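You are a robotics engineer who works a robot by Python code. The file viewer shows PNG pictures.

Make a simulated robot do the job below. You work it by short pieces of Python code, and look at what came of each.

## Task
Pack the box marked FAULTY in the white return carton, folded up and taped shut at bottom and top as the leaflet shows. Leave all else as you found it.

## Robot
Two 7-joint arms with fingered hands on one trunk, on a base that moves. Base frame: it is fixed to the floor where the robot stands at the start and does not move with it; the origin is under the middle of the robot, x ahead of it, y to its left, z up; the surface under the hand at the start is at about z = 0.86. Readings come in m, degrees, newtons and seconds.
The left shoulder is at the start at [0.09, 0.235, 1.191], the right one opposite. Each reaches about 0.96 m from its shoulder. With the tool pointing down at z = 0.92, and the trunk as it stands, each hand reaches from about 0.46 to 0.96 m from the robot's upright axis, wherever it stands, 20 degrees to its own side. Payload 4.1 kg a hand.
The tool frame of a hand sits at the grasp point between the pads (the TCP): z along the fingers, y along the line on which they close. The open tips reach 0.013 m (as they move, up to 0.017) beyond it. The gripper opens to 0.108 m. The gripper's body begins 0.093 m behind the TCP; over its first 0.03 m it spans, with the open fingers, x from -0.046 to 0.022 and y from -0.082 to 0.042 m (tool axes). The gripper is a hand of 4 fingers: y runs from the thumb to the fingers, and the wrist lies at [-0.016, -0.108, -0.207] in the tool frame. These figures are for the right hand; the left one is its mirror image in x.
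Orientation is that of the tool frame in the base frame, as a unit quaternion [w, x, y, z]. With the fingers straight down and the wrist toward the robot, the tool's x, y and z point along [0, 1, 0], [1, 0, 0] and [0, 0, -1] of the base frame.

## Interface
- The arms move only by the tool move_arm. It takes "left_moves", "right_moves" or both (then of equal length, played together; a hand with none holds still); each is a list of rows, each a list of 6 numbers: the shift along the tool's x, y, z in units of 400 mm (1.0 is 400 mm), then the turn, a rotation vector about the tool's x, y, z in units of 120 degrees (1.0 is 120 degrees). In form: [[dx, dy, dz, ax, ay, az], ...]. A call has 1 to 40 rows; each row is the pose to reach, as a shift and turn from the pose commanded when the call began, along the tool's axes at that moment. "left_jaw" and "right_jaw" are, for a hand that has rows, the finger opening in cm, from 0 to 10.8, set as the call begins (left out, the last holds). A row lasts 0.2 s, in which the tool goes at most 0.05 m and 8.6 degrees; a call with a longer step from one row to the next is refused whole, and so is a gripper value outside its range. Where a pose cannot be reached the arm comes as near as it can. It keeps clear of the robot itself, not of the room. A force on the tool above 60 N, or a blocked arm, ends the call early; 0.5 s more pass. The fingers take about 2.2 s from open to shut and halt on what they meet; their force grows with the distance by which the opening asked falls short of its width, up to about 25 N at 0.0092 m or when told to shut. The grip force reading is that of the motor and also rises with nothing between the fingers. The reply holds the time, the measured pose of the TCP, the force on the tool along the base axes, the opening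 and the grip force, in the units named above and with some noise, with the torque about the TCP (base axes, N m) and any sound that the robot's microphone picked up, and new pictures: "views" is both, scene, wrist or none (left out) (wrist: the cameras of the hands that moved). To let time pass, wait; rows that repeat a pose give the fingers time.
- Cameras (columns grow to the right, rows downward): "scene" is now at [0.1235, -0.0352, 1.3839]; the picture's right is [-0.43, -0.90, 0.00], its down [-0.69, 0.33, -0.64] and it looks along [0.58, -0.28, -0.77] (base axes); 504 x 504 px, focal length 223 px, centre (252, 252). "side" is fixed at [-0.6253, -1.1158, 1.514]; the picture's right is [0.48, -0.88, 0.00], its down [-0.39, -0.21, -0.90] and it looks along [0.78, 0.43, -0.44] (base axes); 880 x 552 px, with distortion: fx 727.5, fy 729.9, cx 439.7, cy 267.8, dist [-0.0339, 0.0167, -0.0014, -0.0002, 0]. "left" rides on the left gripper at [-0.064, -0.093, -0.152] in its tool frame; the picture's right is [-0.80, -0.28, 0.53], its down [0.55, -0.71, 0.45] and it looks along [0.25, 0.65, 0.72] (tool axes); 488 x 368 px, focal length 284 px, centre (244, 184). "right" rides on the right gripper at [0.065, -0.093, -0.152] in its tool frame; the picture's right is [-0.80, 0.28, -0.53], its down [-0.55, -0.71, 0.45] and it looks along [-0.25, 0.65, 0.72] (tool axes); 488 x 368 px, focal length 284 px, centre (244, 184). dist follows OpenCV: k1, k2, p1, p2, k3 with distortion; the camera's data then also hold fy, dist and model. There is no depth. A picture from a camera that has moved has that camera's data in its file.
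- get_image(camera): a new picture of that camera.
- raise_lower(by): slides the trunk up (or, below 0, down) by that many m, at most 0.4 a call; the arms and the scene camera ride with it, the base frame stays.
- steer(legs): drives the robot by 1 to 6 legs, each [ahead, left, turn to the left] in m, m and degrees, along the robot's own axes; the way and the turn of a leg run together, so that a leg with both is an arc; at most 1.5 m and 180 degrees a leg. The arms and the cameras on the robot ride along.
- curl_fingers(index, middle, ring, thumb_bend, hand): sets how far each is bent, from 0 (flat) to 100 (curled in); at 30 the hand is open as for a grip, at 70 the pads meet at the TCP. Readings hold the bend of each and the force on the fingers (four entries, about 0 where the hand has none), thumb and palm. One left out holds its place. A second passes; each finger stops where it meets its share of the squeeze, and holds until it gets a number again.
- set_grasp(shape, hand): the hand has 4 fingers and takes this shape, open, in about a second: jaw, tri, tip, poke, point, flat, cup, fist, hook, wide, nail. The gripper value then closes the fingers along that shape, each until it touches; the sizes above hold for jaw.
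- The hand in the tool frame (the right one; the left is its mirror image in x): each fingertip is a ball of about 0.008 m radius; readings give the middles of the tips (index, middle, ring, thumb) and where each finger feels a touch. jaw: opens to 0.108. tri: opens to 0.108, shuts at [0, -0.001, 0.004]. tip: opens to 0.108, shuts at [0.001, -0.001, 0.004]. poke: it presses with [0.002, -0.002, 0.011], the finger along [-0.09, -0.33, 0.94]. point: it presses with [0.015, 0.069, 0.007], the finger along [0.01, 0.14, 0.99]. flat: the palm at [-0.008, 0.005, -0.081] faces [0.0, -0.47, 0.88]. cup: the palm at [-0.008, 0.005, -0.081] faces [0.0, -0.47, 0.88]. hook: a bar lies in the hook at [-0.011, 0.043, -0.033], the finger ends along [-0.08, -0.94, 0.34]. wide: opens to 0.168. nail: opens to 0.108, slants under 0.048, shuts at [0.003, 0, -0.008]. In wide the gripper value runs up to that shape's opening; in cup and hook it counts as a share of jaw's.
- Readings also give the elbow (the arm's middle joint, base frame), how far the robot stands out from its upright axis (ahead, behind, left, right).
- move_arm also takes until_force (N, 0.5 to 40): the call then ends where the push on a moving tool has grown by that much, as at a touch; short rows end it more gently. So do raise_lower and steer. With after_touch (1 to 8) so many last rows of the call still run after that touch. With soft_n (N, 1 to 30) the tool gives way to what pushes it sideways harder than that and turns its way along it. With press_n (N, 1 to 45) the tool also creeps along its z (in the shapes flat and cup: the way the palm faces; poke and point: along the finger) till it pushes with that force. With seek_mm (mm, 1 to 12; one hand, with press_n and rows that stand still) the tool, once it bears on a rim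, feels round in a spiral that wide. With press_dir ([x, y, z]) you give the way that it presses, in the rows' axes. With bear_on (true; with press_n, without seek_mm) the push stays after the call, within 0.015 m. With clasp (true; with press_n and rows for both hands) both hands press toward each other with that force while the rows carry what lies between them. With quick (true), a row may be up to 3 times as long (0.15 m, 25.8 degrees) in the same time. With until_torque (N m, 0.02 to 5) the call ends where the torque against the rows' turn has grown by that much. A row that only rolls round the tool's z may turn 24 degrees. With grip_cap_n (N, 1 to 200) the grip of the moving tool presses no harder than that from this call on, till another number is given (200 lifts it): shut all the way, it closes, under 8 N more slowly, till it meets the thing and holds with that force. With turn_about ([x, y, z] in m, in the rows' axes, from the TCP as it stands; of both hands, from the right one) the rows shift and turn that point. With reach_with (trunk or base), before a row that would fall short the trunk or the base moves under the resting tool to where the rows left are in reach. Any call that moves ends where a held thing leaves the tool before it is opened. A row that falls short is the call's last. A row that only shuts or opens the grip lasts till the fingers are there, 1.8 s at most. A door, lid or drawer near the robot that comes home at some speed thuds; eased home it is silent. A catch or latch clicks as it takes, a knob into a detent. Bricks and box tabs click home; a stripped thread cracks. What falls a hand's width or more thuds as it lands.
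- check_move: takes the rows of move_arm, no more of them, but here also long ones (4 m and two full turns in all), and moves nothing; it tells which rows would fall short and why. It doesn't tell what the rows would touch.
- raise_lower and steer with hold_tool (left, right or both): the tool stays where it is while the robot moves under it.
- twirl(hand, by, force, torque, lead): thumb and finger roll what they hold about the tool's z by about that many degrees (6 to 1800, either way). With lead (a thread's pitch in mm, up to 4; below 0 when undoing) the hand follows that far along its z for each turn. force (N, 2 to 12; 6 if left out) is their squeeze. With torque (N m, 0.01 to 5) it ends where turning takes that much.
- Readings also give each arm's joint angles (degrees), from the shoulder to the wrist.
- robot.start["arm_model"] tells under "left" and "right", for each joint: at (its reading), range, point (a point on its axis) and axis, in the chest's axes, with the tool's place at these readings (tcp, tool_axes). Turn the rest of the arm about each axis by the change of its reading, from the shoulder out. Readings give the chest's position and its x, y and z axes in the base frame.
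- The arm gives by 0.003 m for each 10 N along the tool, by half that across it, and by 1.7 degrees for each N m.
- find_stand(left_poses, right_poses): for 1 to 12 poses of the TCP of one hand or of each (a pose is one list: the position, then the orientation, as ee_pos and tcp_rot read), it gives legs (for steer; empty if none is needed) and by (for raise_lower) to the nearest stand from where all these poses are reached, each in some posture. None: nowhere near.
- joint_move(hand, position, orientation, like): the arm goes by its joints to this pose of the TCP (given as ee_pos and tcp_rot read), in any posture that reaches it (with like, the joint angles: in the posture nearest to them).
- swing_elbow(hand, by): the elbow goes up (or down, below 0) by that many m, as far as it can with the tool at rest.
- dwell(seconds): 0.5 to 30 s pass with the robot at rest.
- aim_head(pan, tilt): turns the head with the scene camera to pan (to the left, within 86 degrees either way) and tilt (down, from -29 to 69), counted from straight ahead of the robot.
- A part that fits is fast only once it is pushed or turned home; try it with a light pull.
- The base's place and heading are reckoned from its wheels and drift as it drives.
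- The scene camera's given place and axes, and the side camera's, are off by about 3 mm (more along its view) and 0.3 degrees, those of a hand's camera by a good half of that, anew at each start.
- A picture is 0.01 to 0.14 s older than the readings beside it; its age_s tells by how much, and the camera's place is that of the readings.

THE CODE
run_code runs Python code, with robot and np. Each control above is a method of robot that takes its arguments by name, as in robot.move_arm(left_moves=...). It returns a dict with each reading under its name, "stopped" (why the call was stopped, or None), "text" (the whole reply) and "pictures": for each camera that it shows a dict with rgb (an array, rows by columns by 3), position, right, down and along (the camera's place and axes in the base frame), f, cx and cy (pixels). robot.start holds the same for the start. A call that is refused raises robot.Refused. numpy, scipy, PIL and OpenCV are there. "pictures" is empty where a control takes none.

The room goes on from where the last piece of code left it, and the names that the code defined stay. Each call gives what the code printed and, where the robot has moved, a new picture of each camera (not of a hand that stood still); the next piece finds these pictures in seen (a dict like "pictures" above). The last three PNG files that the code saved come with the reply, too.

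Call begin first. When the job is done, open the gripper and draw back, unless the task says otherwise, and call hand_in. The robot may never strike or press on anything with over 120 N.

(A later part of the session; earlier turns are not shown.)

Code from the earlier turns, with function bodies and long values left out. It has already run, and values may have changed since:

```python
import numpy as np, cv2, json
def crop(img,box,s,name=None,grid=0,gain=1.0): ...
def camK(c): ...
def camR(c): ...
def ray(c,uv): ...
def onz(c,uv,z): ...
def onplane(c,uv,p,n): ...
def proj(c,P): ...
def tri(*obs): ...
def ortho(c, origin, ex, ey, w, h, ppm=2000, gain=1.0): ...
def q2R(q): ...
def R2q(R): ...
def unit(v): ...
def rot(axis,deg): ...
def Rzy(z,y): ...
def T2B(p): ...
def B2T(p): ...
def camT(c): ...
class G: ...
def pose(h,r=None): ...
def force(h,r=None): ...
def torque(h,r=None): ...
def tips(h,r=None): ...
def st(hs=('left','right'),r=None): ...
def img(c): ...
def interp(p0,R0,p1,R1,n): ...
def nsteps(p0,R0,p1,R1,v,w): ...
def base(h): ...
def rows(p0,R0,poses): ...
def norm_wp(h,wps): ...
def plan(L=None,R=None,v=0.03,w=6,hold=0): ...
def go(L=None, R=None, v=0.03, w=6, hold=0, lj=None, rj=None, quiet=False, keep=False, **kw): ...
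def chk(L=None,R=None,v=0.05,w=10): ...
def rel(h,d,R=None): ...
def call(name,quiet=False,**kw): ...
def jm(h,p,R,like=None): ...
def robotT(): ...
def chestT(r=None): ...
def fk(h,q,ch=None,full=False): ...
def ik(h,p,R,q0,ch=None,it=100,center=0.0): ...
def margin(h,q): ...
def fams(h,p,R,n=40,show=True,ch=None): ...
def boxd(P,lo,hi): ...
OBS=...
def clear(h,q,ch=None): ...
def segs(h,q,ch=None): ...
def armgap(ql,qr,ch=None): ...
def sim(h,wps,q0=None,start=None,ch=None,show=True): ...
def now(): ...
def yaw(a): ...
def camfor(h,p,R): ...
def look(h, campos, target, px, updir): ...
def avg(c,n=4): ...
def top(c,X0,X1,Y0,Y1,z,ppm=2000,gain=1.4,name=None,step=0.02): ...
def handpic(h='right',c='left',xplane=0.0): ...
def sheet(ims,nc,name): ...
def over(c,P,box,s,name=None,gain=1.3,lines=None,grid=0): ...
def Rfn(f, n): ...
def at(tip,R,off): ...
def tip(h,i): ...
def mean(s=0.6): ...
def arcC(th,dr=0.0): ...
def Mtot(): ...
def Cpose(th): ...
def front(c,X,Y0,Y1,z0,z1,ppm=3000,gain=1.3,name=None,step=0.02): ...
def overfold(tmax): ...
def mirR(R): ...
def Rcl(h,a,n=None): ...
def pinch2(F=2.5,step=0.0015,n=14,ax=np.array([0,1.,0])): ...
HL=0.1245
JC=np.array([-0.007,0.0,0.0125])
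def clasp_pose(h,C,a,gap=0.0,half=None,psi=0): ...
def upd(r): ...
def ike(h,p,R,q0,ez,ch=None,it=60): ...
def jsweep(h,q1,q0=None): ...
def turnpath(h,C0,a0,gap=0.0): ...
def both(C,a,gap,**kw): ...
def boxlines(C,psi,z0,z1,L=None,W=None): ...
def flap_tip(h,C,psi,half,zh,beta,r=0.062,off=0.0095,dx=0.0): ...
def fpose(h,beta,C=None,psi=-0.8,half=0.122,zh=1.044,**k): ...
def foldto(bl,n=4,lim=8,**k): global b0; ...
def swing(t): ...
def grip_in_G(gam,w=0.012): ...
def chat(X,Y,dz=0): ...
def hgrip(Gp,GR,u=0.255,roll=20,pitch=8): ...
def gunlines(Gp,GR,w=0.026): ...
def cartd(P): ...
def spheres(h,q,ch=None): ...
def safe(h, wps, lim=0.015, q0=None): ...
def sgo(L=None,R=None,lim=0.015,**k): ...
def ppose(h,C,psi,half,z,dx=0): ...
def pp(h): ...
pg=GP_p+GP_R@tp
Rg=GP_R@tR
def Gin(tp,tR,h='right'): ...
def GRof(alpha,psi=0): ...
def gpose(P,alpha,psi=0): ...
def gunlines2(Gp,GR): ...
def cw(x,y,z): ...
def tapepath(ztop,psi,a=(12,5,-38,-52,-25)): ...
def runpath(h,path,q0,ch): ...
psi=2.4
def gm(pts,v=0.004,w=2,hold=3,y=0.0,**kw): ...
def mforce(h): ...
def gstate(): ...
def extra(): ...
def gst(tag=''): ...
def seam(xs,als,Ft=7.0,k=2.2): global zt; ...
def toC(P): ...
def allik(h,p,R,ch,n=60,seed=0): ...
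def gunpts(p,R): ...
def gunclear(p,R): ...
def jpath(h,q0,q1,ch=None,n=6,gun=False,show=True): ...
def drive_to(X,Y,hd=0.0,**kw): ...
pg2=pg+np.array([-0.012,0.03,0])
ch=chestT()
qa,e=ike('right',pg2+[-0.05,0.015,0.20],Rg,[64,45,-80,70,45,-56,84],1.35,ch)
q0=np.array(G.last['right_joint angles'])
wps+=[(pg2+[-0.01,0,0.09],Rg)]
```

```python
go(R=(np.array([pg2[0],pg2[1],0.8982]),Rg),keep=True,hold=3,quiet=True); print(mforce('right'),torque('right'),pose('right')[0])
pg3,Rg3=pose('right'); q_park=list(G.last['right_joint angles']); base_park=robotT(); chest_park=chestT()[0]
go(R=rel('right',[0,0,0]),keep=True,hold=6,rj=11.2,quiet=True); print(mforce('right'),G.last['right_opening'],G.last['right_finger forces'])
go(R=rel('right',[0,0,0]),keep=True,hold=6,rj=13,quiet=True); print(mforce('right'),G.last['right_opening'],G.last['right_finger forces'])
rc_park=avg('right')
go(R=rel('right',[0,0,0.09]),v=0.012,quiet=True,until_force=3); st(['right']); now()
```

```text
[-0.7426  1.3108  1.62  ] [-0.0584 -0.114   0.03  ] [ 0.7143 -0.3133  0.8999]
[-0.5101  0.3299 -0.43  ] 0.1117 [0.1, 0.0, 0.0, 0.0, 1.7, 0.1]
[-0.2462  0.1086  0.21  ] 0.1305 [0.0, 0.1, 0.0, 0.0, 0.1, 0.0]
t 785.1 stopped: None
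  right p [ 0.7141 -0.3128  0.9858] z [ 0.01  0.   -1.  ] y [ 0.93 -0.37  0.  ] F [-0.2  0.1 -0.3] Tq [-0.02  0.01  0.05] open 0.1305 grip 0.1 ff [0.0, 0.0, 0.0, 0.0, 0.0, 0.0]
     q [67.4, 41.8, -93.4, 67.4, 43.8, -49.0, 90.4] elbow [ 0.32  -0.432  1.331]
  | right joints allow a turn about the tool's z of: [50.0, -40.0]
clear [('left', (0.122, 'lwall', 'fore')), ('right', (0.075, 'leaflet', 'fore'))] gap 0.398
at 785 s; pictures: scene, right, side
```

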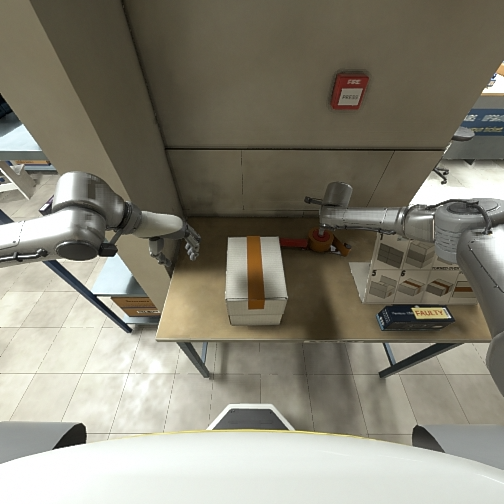

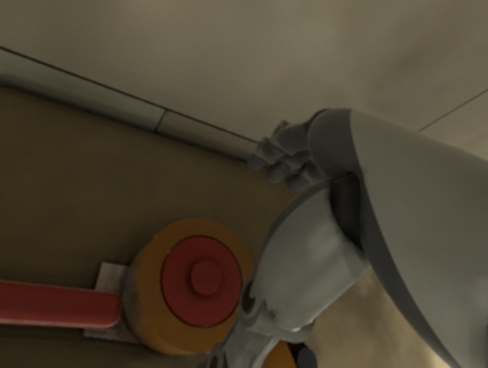

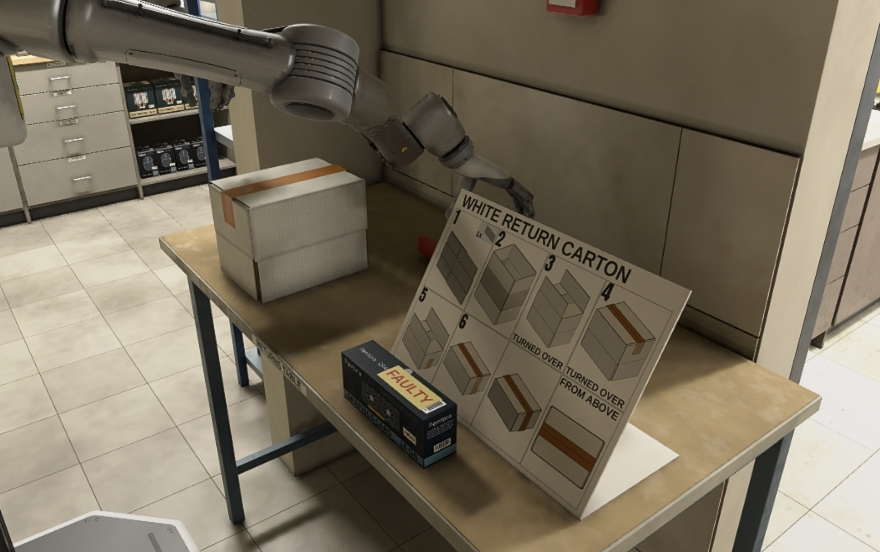

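```python
rc_above=avg('right'); p_above=pose('right'); q_above=list(G.last['right_joint angles'])
OBS['gun']=lambda P:boxd(P,[0.61,-0.44,0.85],[0.78,-0.11,0.915])
go(R=rel('right',[-0.09,0.03,0.13]),v=0.02,quiet=True); now()
call('set_grasp',quiet=True,shape='jaw',hand='right')
go(R=rel('right',[0,0,0]),hold=6,rj=4.0,quiet=True)
C0=np.array([0,0,0.])
for a in (-70,20,65,110):
    for h in ('right','left'):
        p,R=clasp_pose(h,C0,a,0.0,0.087)
        print(a,h,p.round(4),'x',R[:,0].round(2),'y',R[:,1].round(2),'z',R[:,2].round(2),'wrist',(p+R@np.array([-0.016 if h=='right' else 0.016,-0.108,-0.207])).round(3))
print(tips('right')-pose('right')[0])
print(G.last['right_fingertips'])
print([ (p.round(3)) for p,R in turnpath('right',np.array([0.42,-0.04,0.945]),20)])
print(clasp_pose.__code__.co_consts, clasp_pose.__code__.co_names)
```

```text
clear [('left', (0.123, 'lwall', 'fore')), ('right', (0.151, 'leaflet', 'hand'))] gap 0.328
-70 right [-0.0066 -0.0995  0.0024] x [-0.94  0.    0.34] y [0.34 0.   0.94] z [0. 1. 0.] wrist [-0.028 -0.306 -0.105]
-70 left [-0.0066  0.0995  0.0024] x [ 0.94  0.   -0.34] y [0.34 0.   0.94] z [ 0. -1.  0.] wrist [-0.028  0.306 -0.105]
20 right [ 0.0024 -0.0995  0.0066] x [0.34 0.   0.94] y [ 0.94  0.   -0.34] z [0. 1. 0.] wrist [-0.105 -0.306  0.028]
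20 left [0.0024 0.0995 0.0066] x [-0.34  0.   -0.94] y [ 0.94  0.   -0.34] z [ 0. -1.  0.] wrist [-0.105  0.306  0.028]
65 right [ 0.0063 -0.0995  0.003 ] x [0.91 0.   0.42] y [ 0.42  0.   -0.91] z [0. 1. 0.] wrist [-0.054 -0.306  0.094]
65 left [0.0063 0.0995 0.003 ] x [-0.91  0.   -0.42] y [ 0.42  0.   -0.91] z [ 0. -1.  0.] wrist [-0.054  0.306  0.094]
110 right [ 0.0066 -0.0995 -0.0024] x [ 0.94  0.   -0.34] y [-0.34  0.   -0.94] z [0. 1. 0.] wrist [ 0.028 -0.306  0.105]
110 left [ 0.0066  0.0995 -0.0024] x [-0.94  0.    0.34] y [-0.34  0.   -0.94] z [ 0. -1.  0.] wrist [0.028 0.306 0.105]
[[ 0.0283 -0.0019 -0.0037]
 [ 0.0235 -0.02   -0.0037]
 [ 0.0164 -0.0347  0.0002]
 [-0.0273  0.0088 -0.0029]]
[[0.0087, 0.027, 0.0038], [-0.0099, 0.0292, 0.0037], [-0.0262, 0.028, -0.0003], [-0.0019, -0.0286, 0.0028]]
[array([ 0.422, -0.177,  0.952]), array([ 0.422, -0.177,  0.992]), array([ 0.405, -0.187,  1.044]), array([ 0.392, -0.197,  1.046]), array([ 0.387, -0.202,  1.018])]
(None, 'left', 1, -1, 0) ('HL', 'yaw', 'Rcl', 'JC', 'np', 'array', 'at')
at 792 s; pictures: scene, right, side
```

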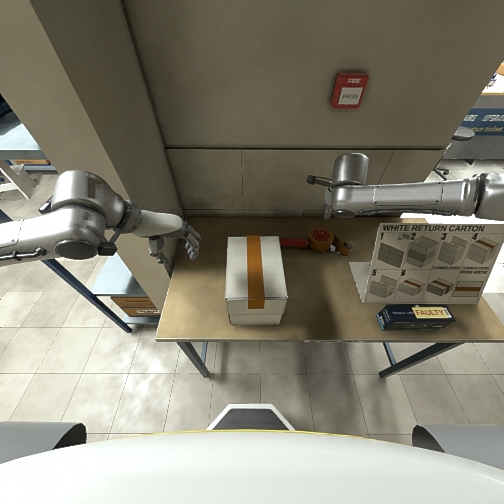

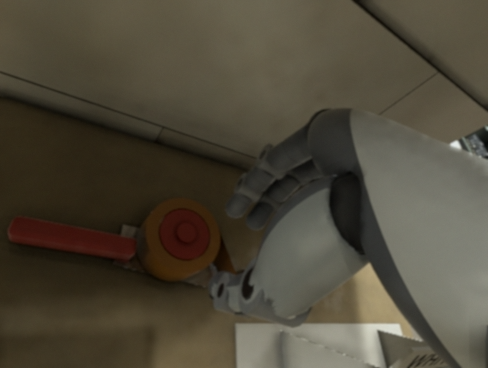

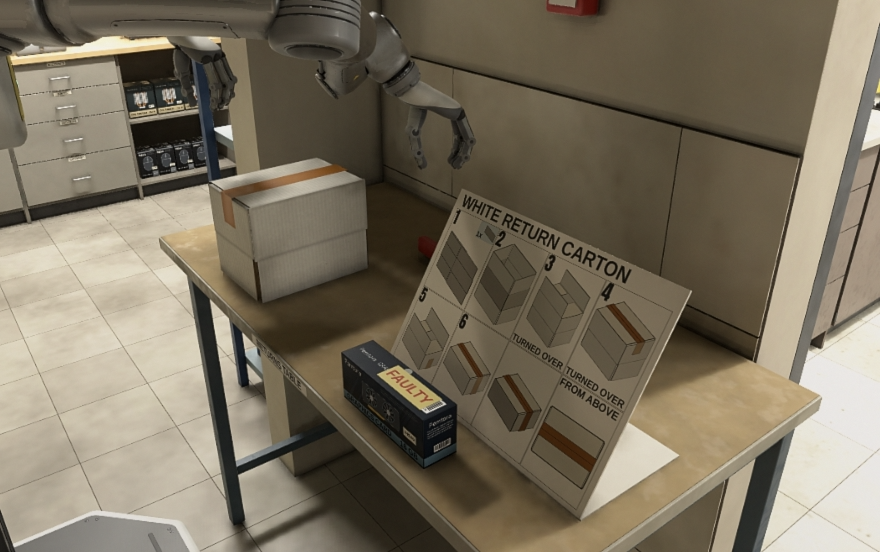

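```python
print(OBS.keys(), JC, HL)
OBS_c=OBS.pop('carton')
CY=-0.034; HW=0.087
def flip_path(h,step,a0=10,gap=0.0,C0=None,C1=None,psi0=0):
    if step==1:
        C0=np.array([0.4435,CY,1.048-0.074]) if C0 is None else C0; zt_=1.05; C1=np.array([0.425,CY,0.858+0.124]) if C1 is None else C1
    else:
        C0=np.array([0.425,CY,0.858+0.124]) if C0 is None else C0; zt_=1.025; C1=np.array([0.428,CY,0.858+0.074]) if C1 is None else C1
    Cm=np.r_[C1[:2],zt_]
    W=[(C0,a0,psi0),(C0+[0,0,0.03],a0,psi0),(Cm,a0+20,0),(Cm,a0+45,0),(Cm,a0+70,0),(C1+[0,0,0.025],a0+90,0),(C1,a0+90,0)]
    return [clasp_pose(h,C,a,gap,HW,ps) for C,a,ps in W]
def evalpath(h,path,q,ch):
    wc=(9,);we=0;wm=999;w6=999; cur=path[0]
    for tg in path:
        for p,R in interp(*cur,*tg,nsteps(*cur,*tg,0.03,8)):
            q,e=ik(h,p,R,q,ch,it=12,center=3); c=clear(h,q,ch)
            if c[0]<wc[0]: wc=c
            we=max(we,e); wm=min(wm,margin(h,q)); w6=min(w6,abs(q[5]))
        cur=tg
    return q,round(wm),round(w6),round(we,3),wc
cz=chestT()[0][2]; print(cz)
for bx in (-0.12,-0.17):
  for z in (1.19,1.28,1.37):
    ch=chat(bx,CY,z-cz)
    P=flip_path('right',1)
    for q in allik('right',*P[0],ch,n=14)[:4]:
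        r=evalpath('right',P,q,ch); r2=evalpath('right',flip_path('right',2),q,ch)
        print(bx,z,q.round(0),'->',r[0].round(0),r[1:],'|',r2[1:], fk('right',q,ch,True)[2][3].round(2))
```

```text
dict_keys(['table', 'back', 'alarm', 'lwall', 'shelf', 'leaflet', 'fbox', 'carton', 'gun']) [-0.007   0.      0.0125] 0.1245
1.408
-0.12 1.19 [  64.   71.  -97.  106. -102.  -30.  -82.] -> [ 114.   51. -144.  100. -148.  -44.   61.] (1, 12, np.float64(0.0), (0.037, 'fbox', 'fore')) | (2, 12, np.float64(0.0), (0.04, 'table', 'hand')) [ 0.21 -0.57  1.18]
-0.12 1.19 [  50.   71.  -75.  107. -116.  -18.  -73.] -> [ 114.   51. -144.  100. -148.  -44.   61.] (1, 8, np.float64(0.0), (0.025, 'fbox', 'fore')) | (2, 9, np.float64(0.0), (0.03, 'fbox', 'fore')) [ 0.17 -0.59  1.14]
-0.12 1.19 [   9.   34.  -13.  105.  -84.   36. -140.] -> [ 35.  53. -34.  95. -68.  72. -55.] (29, 36, np.float64(0.0), (0.0, 'table', 'fore')) | (31, 35, np.float64(0.0), (-0.017, 'fbox', 'fore')) [ 0.05 -0.47  0.88]
-0.12 1.19 [  40.   69.  -58.  110. -140.   -8.  -52.] -> [ 114.   51. -144.  100. -148.  -44.   61.] (1, 5, np.float64(0.0), (0.02, 'fbox', 'fore')) | (2, 5, np.float64(0.0), (0.026, 'fbox', 'fore')) [ 0.15 -0.59  1.1 ]
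-0.12 1.28 [  59.   63. -101.   96. -106.  -38.  -82.] -> [ 102.   46. -142.   93. -144.  -43.   52.] (3, 16, np.float64(0.0), (0.046, 'fbox', 'fore')) | (4, 17, np.float64(0.0), (0.04, 'table', 'hand')) [ 0.23 -0.55  1.22]
-0.12 1.28 [ 24.  59. -48. 116. 132.   0.  22.] -> [ 67.  66. -86. 109. 139. -36. 114.] (12, 0, np.float64(0.0), (0.031, 'fbox', 'fore')) | (14, 0, np.float64(0.0), (0.04, 'table', 'hand')) [ 0.11 -0.57  1.1 ]
-0.12 1.28 [  36.   62.  -63.  100. -141.  -17.  -59.] -> [ 101.   46. -142.   93. -144.  -43.   52.] (3, 9, np.float64(0.0), (0.031, 'fbox', 'fore')) | (5, 10, np.float64(0.0), (0.037, 'fbox', 'fore')) [ 0.16 -0.57  1.14]
-0.12 1.28 [ 13.  48. -45. 103. -15.  10. 154.] -> [ 54.  65. -69. 111. 125. -42. 125.] (14, 0, np.float64(0.0), (0.022, 'fbox', 'fore')) | (17, 1, np.float64(0.0), (0.034, 'fbox', 'fore')) [ 0.06 -0.53  1.02]
-0.12 1.37 [  54.   53. -105.   82. -109.  -45.  -80.] -> [  90.   41. -140.   83. -142.  -44.   47.] (5, 21, np.float64(0.0), (0.051, 'table', 'fore')) | (6, 23, np.float64(0.0), (0.04, 'table', 'hand')) [ 0.24 -0.51  1.25]
-0.12 1.37 [ 14.  45. -37. 102. 132. -14.   9.] -> [ 57.  59. -83. 100. 135. -36. 108.] (20, 0, np.float64(0.0), (0.042, 'fbox', 'fore')) | (22, 0, np.float64(0.0), (0.04, 'table', 'hand')) [ 0.07 -0.52  1.1 ]
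-0.12 1.37 [ 10.  40. -46.  91.  -9.  19. 141.] -> [ 49.  59. -73. 101. 125. -41. 116.] (23, 2, np.float64(0.0), (0.04, 'fbox', 'fore')) | (0, 0, np.float64(0.048), (0.041, 'table', 'hand')) [ 0.05 -0.5   1.07]
-0.12 1.37 [  35.   55.  -70.   86. -142.  -27.  -62.] -> [  90.   41. -140.   83. -143.  -44.   47.] (6, 15, np.float64(0.0), (0.045, 'fbox', 'fore')) | (7, 17, np.float64(0.0), (0.04, 'table', 'hand')) [ 0.17 -0.54  1.19]
-0.17 1.19 [  69.   67.  -99.   98. -108.  -30.  -72.] -> [ 111.   48. -143.   90. -149.  -50.   65.] (2, 16, np.float64(0.0), (0.044, 'fbox', 'fore')) | (3, 17, np.float64(0.0), (0.04, 'table', 'hand')) [ 0.18 -0.55  1.19]
-0.17 1.19 [  15.   31.  -12.   96.  -83.   39. -143.] -> [ 41.  50. -36.  85. -67.  75. -60.] (29, 39, np.float64(0.0), (0.003, 'table', 'fore')) | (32, 38, np.float64(0.0), (-0.011, 'fbox', 'fore')) [ 0.04 -0.45  0.88]
-0.17 1.19 [ 44.  67. -60. 118. 133.   7.  37.] -> [ 74.  67. -80. 104. 142. -46. 120.] (14, 1, np.float64(0.0), (0.032, 'fbox', 'fore')) | (15, 0, np.float64(0.0), (0.04, 'table', 'hand')) [ 0.12 -0.58  1.1 ]
-0.17 1.19 [  50.   67.  -67.  101. -140.  -13.  -48.] -> [ 111.   48. -143.   90. -149.  -50.   65.] (2, 10, np.float64(0.0), (0.029, 'fbox', 'fore')) | (3, 10, np.float64(0.0), (0.035, 'fbox', 'fore')) [ 0.14 -0.57  1.12]
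-0.17 1.28 [  63.   59. -103.   87. -109.  -38.  -73.] -> [ 100.   43. -141.   83. -146.  -49.   58.] (4, 20, np.float64(0.0), (0.05, 'fbox', 'fore')) | (5, 22, np.float64(0.0), (0.04, 'table', 'hand')) [ 0.2  -0.53  1.22]
-0.17 1.28 [ 28.  55. -46. 107. 133.  -5.  23.] -> [ 65.  61. -79.  99. 138. -44. 114.] (19, 0, np.float64(0.0), (0.034, 'fbox', 'fore')) | (20, 1, np.float64(0.0), (0.04, 'table', 'hand')) [ 0.09 -0.55  1.09]
-0.17 1.28 [  45.   60.  -70.   91. -141.  -21.  -54.] -> [ 100.   43. -141.   83. -147.  -49.   58.] (4, 14, np.float64(0.0), (0.039, 'fbox', 'fore')) | (6, 15, np.float64(0.0), (0.04, 'table', 'hand')) [ 0.15 -0.55  1.16]
-0.17 1.28 [ 13.  -6.  18. 108.  65. -75.  39.] -> [ 27.  31. -13. 101.  89. -91. 136.] (19, 73, np.float64(0.0), (0.033, 'table', 'fore')) | (18, 74, np.float64(0.0), (0.04, 'table', 'hand')) [ 0.02 -0.23  0.91]
-0.17 1.37 [  58.   50. -106.   73. -112.  -46.  -71.] -> [  89.   37. -140.   72. -145.  -50.   54.] (6, 25, np.float64(0.0), (0.051, 'table', 'fore')) | (7, 27, np.float64(0.0), (0.04, 'table', 'hand')) [ 0.21 -0.49  1.25]
-0.17 1.37 [ 19.  42. -36.  93. 132. -19.   9.] -> [ 55.  54. -76.  89. 133. -45. 109.] (27, 1, np.float64(0.0), (0.047, 'fbox', 'fore')) | (29, 1, np.float64(0.0), (0.04, 'table', 'hand')) [ 0.06 -0.5   1.1 ]
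-0.17 1.37 [ 17.  39. -48.  82.  -6.  22. 142.] -> [  91.   43. -147.  108.   84.   32.  172.] (0, 0, np.float64(0.072), (0.044, 'fbox', 'fore')) | (0, 1, np.float64(0.07), (0.042, 'table', 'hand')) [ 0.04 -0.48  1.08]
-0.17 1.37 [  42.   51.  -76.   77. -141.  -31.  -57.] -> [  89.   37. -139.   72. -146.  -50.   54.] (6, 20, np.float64(0.0), (0.05, 'fbox', 'fore')) | (7, 22, np.float64(0.0), (0.04, 'table', 'hand')) [ 0.16 -0.52  1.2 ]
at 792 s; pictures: none, as the robot has not moved
```

```python
for bx in (-0.15,-0.18):
  for z in (1.28,1.33,1.38):
    ch=chat(bx,CY,z-cz)
    for h in ('right','left'):
      P=flip_path(h,1)
      for q0 in ([10,10,0,108,75,-65,35],):
        q,e=ik(h,*P[0],q0,ch,it=60,center=0)
        r=evalpath(h,P,q,ch); r2=evalpath(h,flip_path(h,2),q,ch)
        print(bx,z,h,q.round(0),'->',r[0].round(0),r[1:],'|',r2[1:], fk(h,q,ch,True)[2][3].round(2))
```

```text
-0.15 1.28 right [  6.   7.   4. 112.  72. -61.  45.] -> [ 25.  34. -15. 106.  91. -88. 138.] (19, 60, np.float64(0.0), (0.032, 'table', 'fore')) | (22, 60, np.float64(0.0), (0.039, 'fbox', 'fore')) [ 0.   -0.32  0.91]
-0.15 1.28 left [  8.   6.   2. 111.  71. -61.  45.] -> [ 27.  32. -17. 104.  90. -88. 138.] (20, 60, np.float64(0.0), (0.011, 'lwall', 'fore')) | (23, 60, np.float64(0.0), (0.008, 'lwall', 'fore')) [0.   0.25 0.91]
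-0.15 1.33 right [  5.   6.   4. 105.  76. -59.  36.] -> [ 23.  30. -15. 101.  87. -88. 132.] (24, 58, np.float64(0.0), (0.046, 'table', 'fore')) | (26, 59, np.float64(0.0), (0.04, 'table', 'hand')) [-0.01 -0.31  0.95]
-0.15 1.33 left [  6.   5.   3. 104.  75. -59.  36.] -> [ 25.  29. -17.  99.  86. -88. 132.] (25, 58, np.float64(0.0), (0.011, 'lwall', 'fore')) | (26, 59, np.float64(0.0), (0.008, 'lwall', 'fore')) [-0.01  0.24  0.95]
-0.15 1.38 right [  5.   6.   5.  97.  80. -58.  27.] -> [ 21.  27. -16.  95.  84. -87. 125.] (26, 57, np.float64(0.0), (0.051, 'table', 'fore')) | (27, 57, np.float64(0.0), (0.04, 'table', 'hand')) [-0.01 -0.31  1.  ]
-0.15 1.38 left [  6.   5.   3.  96.  79. -58.  27.] -> [ 23.  26. -17.  93.  83. -87. 125.] (25, 57, np.float64(0.0), (0.011, 'lwall', 'fore')) | (27, 57, np.float64(0.0), (0.008, 'lwall', 'fore')) [-0.01  0.24  1.  ]
-0.18 1.28 right [ 10.   7.   5. 107.  72. -60.  44.] -> [ 29.  33. -15.  99.  91. -89. 135.] (24, 59, np.float64(0.0), (0.034, 'table', 'fore')) | (25, 60, np.float64(0.0), (0.04, 'table', 'hand')) [-0.   -0.32  0.91]
-0.18 1.28 left [ 12.   6.   3. 106.  71. -60.  44.] -> [ 31.  31. -17.  98.  90. -89. 135.] (24, 59, np.float64(0.0), (0.011, 'lwall', 'fore')) | (25, 60, np.float64(0.0), (0.008, 'lwall', 'fore')) [-0.    0.25  0.91]
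-0.18 1.33 right [  9.   7.   5. 100.  76. -59.  35.] -> [ 27.  29. -15.  94.  87. -88. 129.] (24, 58, np.float64(0.0), (0.047, 'table', 'fore')) | (26, 58, np.float64(0.0), (0.04, 'table', 'hand')) [-0.01 -0.31  0.96]
-0.18 1.33 left [ 11.   6.   3.  99.  75. -59.  35.] -> [ 29.  28. -17.  93.  86. -88. 129.] (24, 58, np.float64(0.0), (0.011, 'lwall', 'fore')) | (26, 58, np.float64(0.0), (0.008, 'lwall', 'fore')) [-0.01  0.25  0.96]
-0.18 1.38 right [ 10.   6.   5.  92.  81. -57.  26.] -> [ 26.  26. -16.  88.  84. -87. 123.] (26, 56, np.float64(0.0), (0.051, 'table', 'fore')) | (27, 57, np.float64(0.0), (0.04, 'table', 'hand')) [-0.01 -0.31  1.01]
-0.18 1.38 left [ 11.   5.   4.  91.  80. -57.  26.] -> [ 27.  25. -17.  86.  83. -87. 122.] (25, 56, np.float64(0.0), (0.011, 'lwall', 'fore')) | (27, 57, np.float64(0.0), (0.008, 'lwall', 'fore')) [-0.01  0.24  1.01]
at 792 s; pictures: none, as the robot has not moved
```

```python
OBS['carton']=OBS_c
drive_to(-0.16,-0.04,0.0)
call('raise_lower',quiet=True,by=float(1.38-chestT()[0][2])); print(chestT()[0]); now()
Cs=np.array([0.4435,CY,1.048-0.074])
pre={}
for h in ('right','left'):
    p,R=clasp_pose(h,Cs+[-0.04,0,0.12],10,0.035,HW,psi)
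    q,e=ik(h,p,R,[8,10,2,105,78,-58,35],it=60,center=0)
    pre[h]=(p,R,q); print(h,p,q.round(0),e,G.last[h+'_joint angles'])
    jpath(h,G.last[h+'_joint angles'],q,n=6)
```

```text
robot [-0.1594 -0.0371  0.1   ] None []
[-0.155  -0.038   1.3826]
clear [('left', (0.171, 'lwall', 'fore')), ('right', (0.116, 'leaflet', 'hand'))] gap 0.329
right [ 0.4103 -0.1683  1.1009] [  5.  13.   4. 115.  78. -62.  47.] 8.68050996813634e-05 [75.2, 58.0, -90.4, 103.2, 44.4, -68.2, 99.6]
[ 63.  50. -75. 105.  50. -67.  91.] [ 0.519 -0.179  1.055] (0.104, 'carton', 'hand') 
[ 52.  43. -59. 107.  56. -66.  82.] [ 0.471 -0.092  1.051] (0.052, 'carton', 'hand') 
[ 40.  35. -43. 109.  61. -65.  73.] [ 0.438 -0.043  1.071] (0.046, 'carton', 'hand') 
[ 28.  28. -27. 111.  67. -64.  65.] [ 0.424 -0.04   1.098] (0.048, 'carton', 'hand') 
[ 17.  20. -11. 113.  72. -63.  56.] [ 0.421 -0.084  1.112] (0.059, 'carton', 'hand') 
[  5.  13.   4. 115.  78. -62.  47.] [ 0.41  -0.168  1.101] (0.109, 'fbox', 'fore') 
left [0.3991 0.1004 1.1009] [  1.  11.   4. 120.  73. -59.  50.] 4.341161418757525e-05 [43.5, 74.2, -47.9, 142.5, 70.0, -56.1, 17.0]
[ 36.  64. -39. 139.  70. -57.  22.] [0.327 0.094 1.148] (0.155, 'lwall', 'fore') 
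[ 29.  53. -31. 135.  71. -57.  28.] [0.34  0.057 1.154] (0.142, 'lwall', 'fore') 
[ 22.  43. -22. 131.  71. -58.  33.] [0.356 0.04  1.16 ] (0.13, 'lwall', 'fore') 
[ 15.  32. -13. 127.  72. -58.  39.] [0.375 0.043 1.157] (0.126, 'lwall', 'fore') 
[  8.  22.  -5. 123.  72. -59.  44.] [0.392 0.064 1.139] (0.119, 'carton', 'hand') 
[  1.  11.   4. 120.  73. -59.  50.] [0.399 0.1   1.101] (0.115, 'lwall', 'hand')
at 794 s; pictures: scene, right, left, side
```

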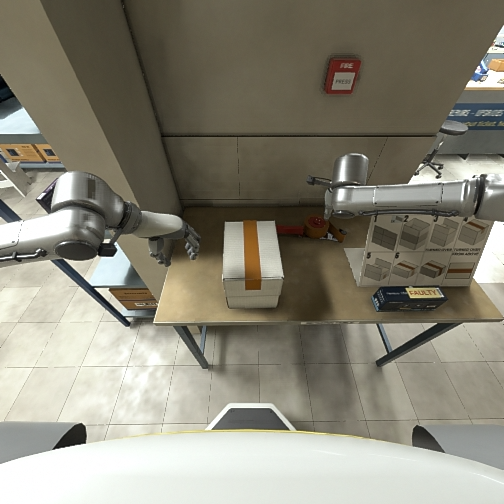

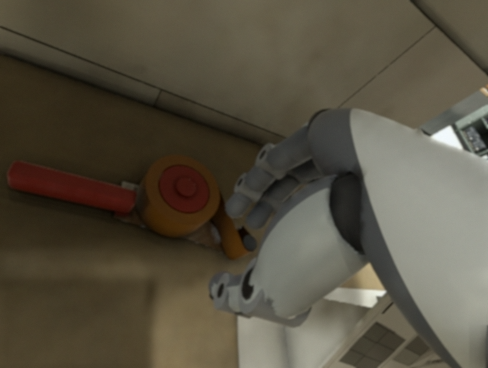

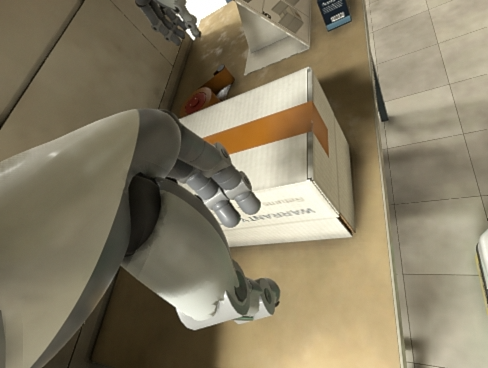

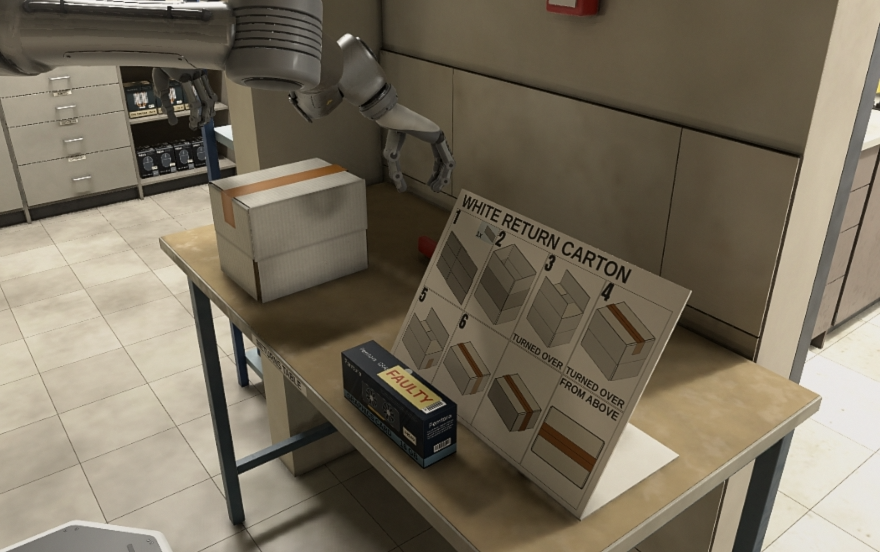

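```python
h='right'
p1=np.array([0.56,-0.27,1.22]); R1=pose('right')[1]
qs=sim('right',[(p1,R1)])
p,R=clasp_pose(h,Cs+[-0.0,0,0.22],25,0.05,HW,psi)
q,e=ik(h,p,R,[20,15,0,115,78,-65,60],it=60,center=0); print(p,q,e)
jpath(h,qs[-1],q,n=6);
sim('right',[pre['right'][:2]],q0=q,start=(p,R))
pr_hi=(p,R,q)
```

```text
right q [ 85.  61. -84. 108.  57. -78.  95.] margin 36 err 0.0 clear (0.135, 'leaflet', 'hand') elb [ 0.23 -0.51  1.45]
[ 0.4527 -0.1832  1.2003] [ 17.3605  21.6166   4.0906 118.478   72.8165 -70.4595  79.204 ] 3.847699753664869e-06
[ 74.  54. -70. 110.  60. -77.  92.] [ 0.529 -0.175  1.187] (0.216, 'carton', 'hand') 
[ 63.  48. -55. 112.  62. -75.  89.] [ 0.495 -0.104  1.178] (0.181, 'carton', 'hand') 
[ 51.  41. -40. 113.  65. -74.  87.] [ 0.47  -0.066  1.188] (0.168, 'carton', 'hand') 
[ 40.  35. -25. 115.  68. -73.  84.] [ 0.459 -0.066  1.204] (0.16, 'fbox', 'elbow') 
[ 29.  28. -11. 117.  70. -72.  82.] [ 0.457 -0.107  1.212] (0.146, 'fbox', 'elbow') 
[ 17.  22.   4. 118.  73. -70.  79.] [ 0.453 -0.183  1.2  ] (0.153, 'leaflet', 'fore') 
right q [  5.  16.   2. 115.  79. -58.  48.] margin 26 err 0.0 clear (0.109, 'fbox', 'fore') elb [-0.02 -0.38  1.02]
at 794 s; pictures: none, as the robot has not moved
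```

```python
go(R=(p1,R1),v=0.03,rj=2.5,quiet=True)
jm('right',pr_hi[0],pr_hi[1],like=pr_hi[2]); now()
go(R=pre['right'][:2],v=0.025,quiet=True)
p,R,q=pre['left']; p=p+np.array([0.01,0,0.02]); q,e=ik('left',p,R,q,it=40)
jm('left',p,R,like=q)
go(L=pre['left'][:2],lj=2.5,hold=4,quiet=True); st(); now()
```

```text
t 798.8 stopped: None
  right p [ 0.4522 -0.1828  1.2011] z [-0.05  1.   -0.  ] y [ 0.9   0.04 -0.42] F [ 0.5 -0.4  0.1] Tq [ 0.04 -0.01  0.  ] open 0.0237 grip 0.0 ff [0.1, 0.1, 0.0, 0.0, 0.0, 0.0]
     q [26.2, 61.1, -33.0, 120.4, 85.3, -23.7, 90.9] elbow [ 0.072 -0.591  1.222]
clear [('left', (0.17, 'lwall', 'fore')), ('right', (0.157, 'leaflet', 'fore'))] gap 0.38
t 802.6 stopped: None
  left p [0.4085 0.1009 1.1214] z [ 0.04 -1.    0.  ] y [ 0.98  0.04 -0.17] F [ 1.1  0.2 -1. ] Tq [-0.01  0.01 -0.03] open 0.0451 grip 0.0 ff [0.0, 0.0, 0.0, 0.1, 0.0, 0.0]
     q [8.1, 47.6, -26.4, 121.3, 75.0, -17.7, 69.8] elbow [-0.01   0.475  1.119]
t 803.8 stopped: None
  left p [0.3985 0.0996 1.1014] z [ 0.05 -1.   -0.  ] y [ 0.98  0.05 -0.17] F [-0.6  0.2 -0.4] Tq [0.02 0.02 0.  ] open 0.0244 grip 0.1 ff [0.0, 0.1, 0.0, 0.0, 0.0, 0.0]
     q [6.5, 47.6, -27.8, 120.8, 76.1, -15.6, 66.8] elbow [-0.021  0.471  1.119]
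  right p [ 0.4104 -0.1677  1.1017] z [-0.04  1.    0.  ] y [ 0.98  0.04 -0.17] F [-0.9  0.  -0.3] Tq [ 0.02 -0.   -0.04] open 0.0237 grip 0.1 ff [0.1, 0.1, 0.0, 0.1, 0.0, 0.0]
     q [13.9, 52.3, -32.3, 116.8, 99.7, -14.5, 49.4] elbow [ 0.022 -0.563  1.15 ]
  | left joints allow a turn about the tool's z of: [0.0, -170.0]
clear [('left', (0.116, 'lwall', 'hand')), ('right', (0.115, 'fbox', 'fore'))] gap 0.399
at 804 s; pictures: scene, right, left, side
```

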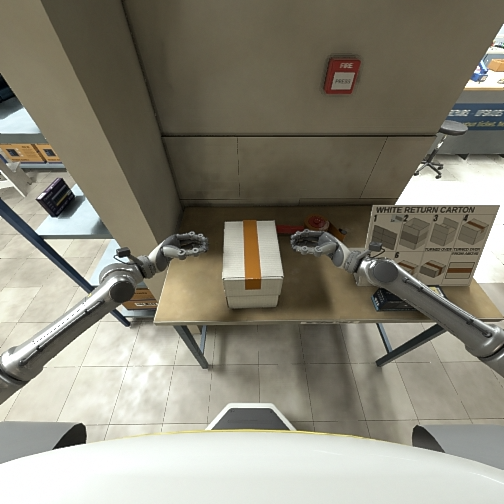

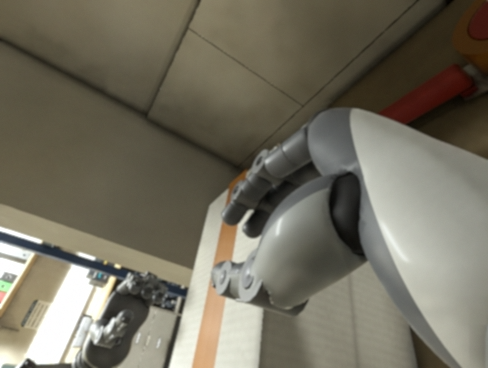

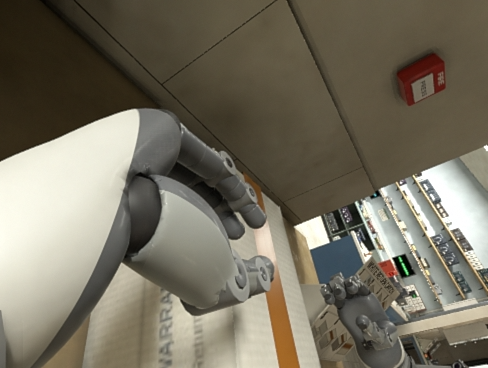

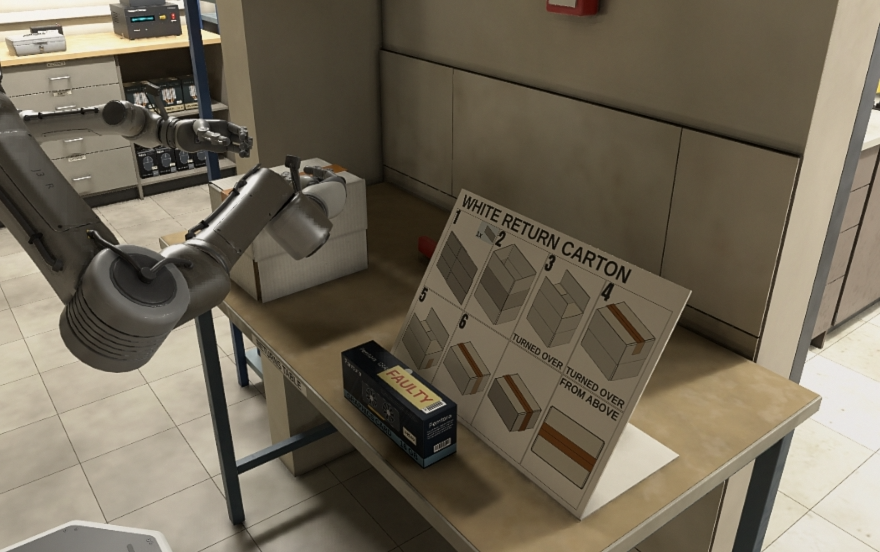

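```python
for h in ('right','left'):
    ez=B2T(G.last[h+'_elbow'])[2]
    call('swing_elbow',quiet=True,hand=h,by=float(1.015-ez)); print(h,G.last[h+'_joint angles'],B2T(G.last[h+'_elbow']).round(3),extra())
now()
sc=avg('scene'); top(sc,0.25,0.70,-0.25,0.20,1.047,ppm=2000,name='/tmp/top1.png');
```

```text
right [4.3, 15.8, 1.5, 116.2, 78.6, -57.8, 48.6] [-0.028 -0.379  1.014] []
left [0.5, 18.0, -1.2, 120.5, 74.3, -51.3, 52.9] [-0.052  0.317  1.018] []
clear [('left', (0.118, 'lwall', 'hand')), ('right', (0.111, 'fbox', 'fore'))] gap 0.398
at 807 s; pictures: scene, side, top1.png
```

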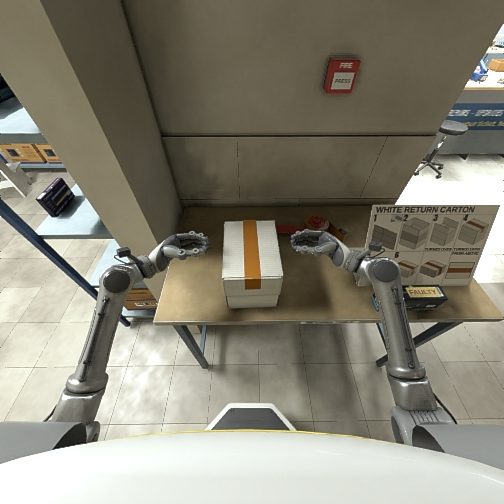

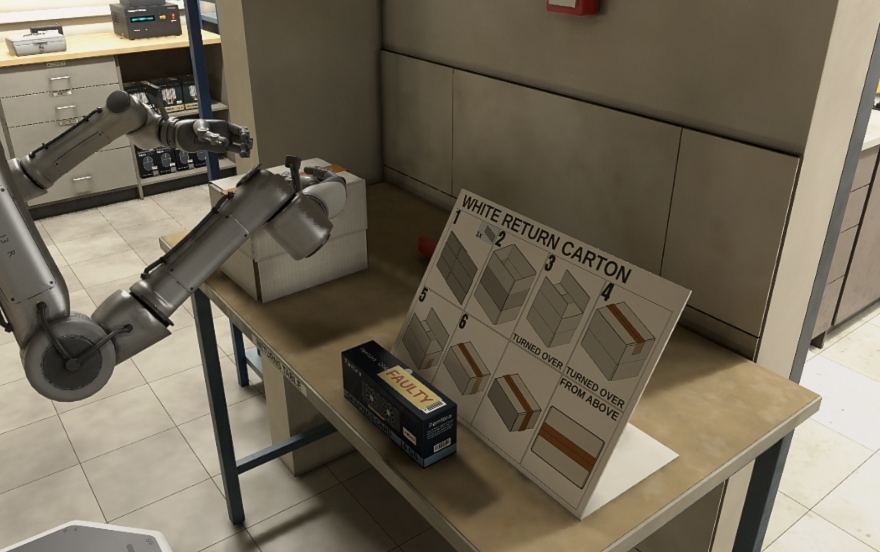

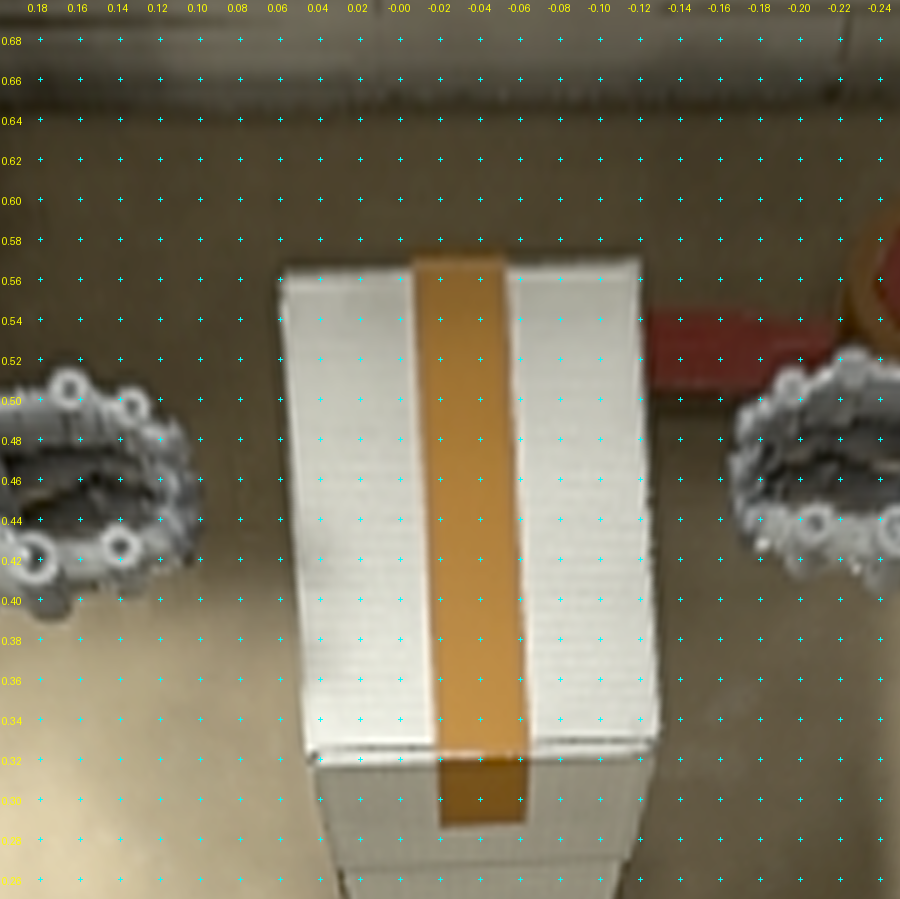

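```python
def both(C,a,gap,psi_=0): return dict(L=clasp_pose('left',np.array(C),a,gap,HW,psi_),R=clasp_pose('right',np.array(C),a,gap,HW,psi_))
def bst(tag=''):
    print(tag,'t%.1f'%G.last['time'],'FL',mforce('left').round(1),'FR',mforce('right').round(1),'qL',np.round(G.last['left_joint angles']),'qR',np.round(G.last['right_joint angles']),G.last['stopped'] or '',extra() or '')
OBS.pop('carton',None)
for C,a in [([0.40,CY,1.05],30),([0.395,CY,1.05],65),([0.395,CY,1.0],100),([0.395,CY,1.03],55),([0.42,CY,1.02],10)]:
    go(**both(C,a,0.025,psi),v=0.02,w=5,quiet=True,keep=True); bst(a); now()
    if G.last['stopped']: break
```

```text
30 t808.0 FL [ 0.8  0.2 -0.6] FR [-0.4 -0.2 -0.3] qL [  1.  18.  -4. 118.  67. -59.  72.] qR [  5.  16.  -2. 114.  70. -64.  68.]  
clear [('left', (0.126, 'lwall', 'hand')), ('right', (0.108, 'fbox', 'fore'))] gap 0.38
65 t809.7 FL [-0.3  0.2  0.5] FR [0.2 0.1 0. ] qL [  8.  22.  -5. 118.  68. -80. 108.] qR [ 12.  21.  -5. 113.  70. -83. 104.]  
clear [('left', (0.088, 'lwall', 'cam')), ('right', (0.124, 'leaflet', 'fore'))] gap 0.38
100 t811.6 FL [-0.5  0.1 -0.9] FR [-0.6 -0.5 -0.2] qL [ 16.  24.  -7. 102.  80. -94. 128.] qR [ 20.  22.  -7.  97.  80. -98. 124.]  
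clear [('left', (0.029, 'lwall', 'cam')), ('right', (0.059, 'leaflet', 'fore'))] gap 0.379
55 t813.8 FL [ 0.3 -0.1 -0.9] FR [1. 0. 0.] qL [  5.  21.  -6. 117.  66. -73.  96.] qR [  9.  19.  -4. 112.  68. -77.  92.]  
clear [('left', (0.109, 'lwall', 'cam')), ('right', (0.114, 'fbox', 'fore'))] gap 0.379
10 t816.0 FL [-0.6  0.2 -0.4] FR [-0.2 -0.4 -0.9] qL [  1.  16.  -2. 108.  81. -49.  39.] qR [  5.  14.  -0. 104.  83. -56.  35.]  
clear [('left', (0.098, 'table', 'fore')), ('right', (0.063, 'fbox', 'fore'))] gap 0.379
at 816 s; pictures: scene, right, left, side
```

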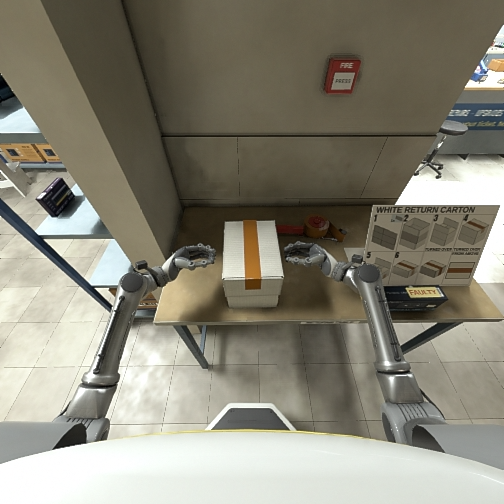

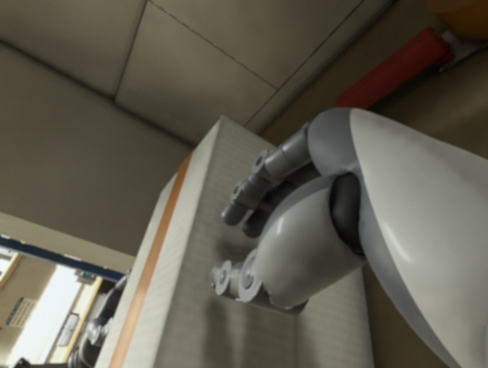

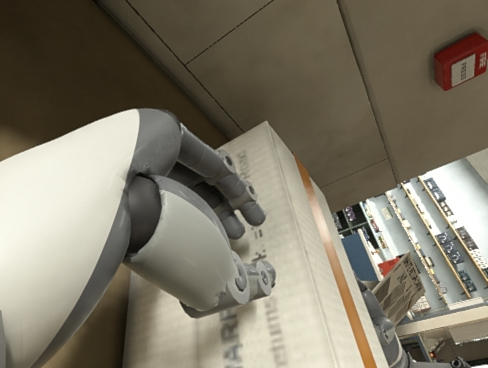

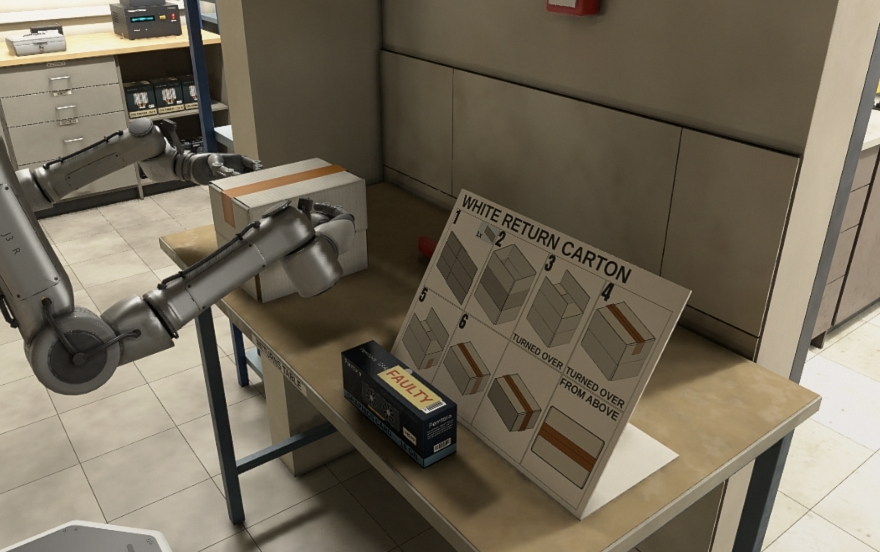

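```python
def clasp_in(C,a,psi_,g0=0.008,F=6.5,gmin=-0.008):
    C=np.array(C,float); g=g0
    go(**both(C,a,g,psi_),v=0.012,quiet=True,keep=True,hold=3); bst('g %.4f'%g); now()
    while g>gmin:
        fl=mforce('left')[1]; fr=-mforce('right')[1]
        if min(fl,fr)>F: break
        g-=0.002 if max(fl,fr)<1.5 else 0.001
        go(**both(C,a,g,psi_),quiet=True,keep=True,hold=3)
        print('g %.4f'%g,mforce('left').round(1),mforce('right').round(1),G.last['left_finger forces'],G.last['right_finger forces'])
    return g
Cs=np.array([0.4445,CY,0.977])
g1=clasp_in(Cs,10,psi)
```

```text
g 0.0080 t817.8 FL [-0.1 -0.2 -0.1] FR [0.1 0.  0.4] qL [  5.  13.  -3.  98.  84. -48.  30.] qR [  9.  14.  -3.  93.  87. -52.  27.]  
clear [('left', (0.056, 'table', 'fore')), ('right', (0.053, 'fbox', 'fore'))] gap 0.346
g 0.0060 [ 0.4 -0.1  0.1] [-0.3 -0.2  0.2] [0.0, 0.0, 0.1, 0.0, 0.1, 0.0] [0.0, 0.0, 0.0, 0.1, 0.0, 0.0]
g 0.0040 [-0.2 -0.1  0.2] [-0.2 -0.9  0. ] [0.0, 0.1, 0.0, 0.0, 0.0, 0.0] [0.0, 0.0, 0.1, 0.0, 0.7, 0.1]
g 0.0020 [-0.1  0.6  0.1] [-0.5 -1.1  0. ] [0.1, 0.3, 0.0, 0.0, 0.1, 0.1] [0.1, 0.0, 0.0, 0.0, 1.0, 0.1]
g 0.0000 [ 0.6  4.4 -0.1] [-0.3 -4.9  0.3] [0.1, 0.0, 0.1, 0.0, 4.9, 0.0] [0.3, 0.1, 0.0, 0.0, 5.1, 0.0]
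g -0.0010 [0.5 5.4 0.2] [-0.1 -5.3 -0.4] [0.0, 0.1, 0.1, 0.0, 5.6, 0.0] [0.2, 0.0, 0.1, 0.0, 5.7, 0.0]
g -0.0020 [0.3 7.8 0.2] [ 0.6 -8.8  2.5] [6.6, 0.1, 0.0, 0.0, 1.5, 0.1] [0.0, 0.1, 0.1, 0.0, 8.9, 0.0]
at 824 s; pictures: scene, right, left, side
```

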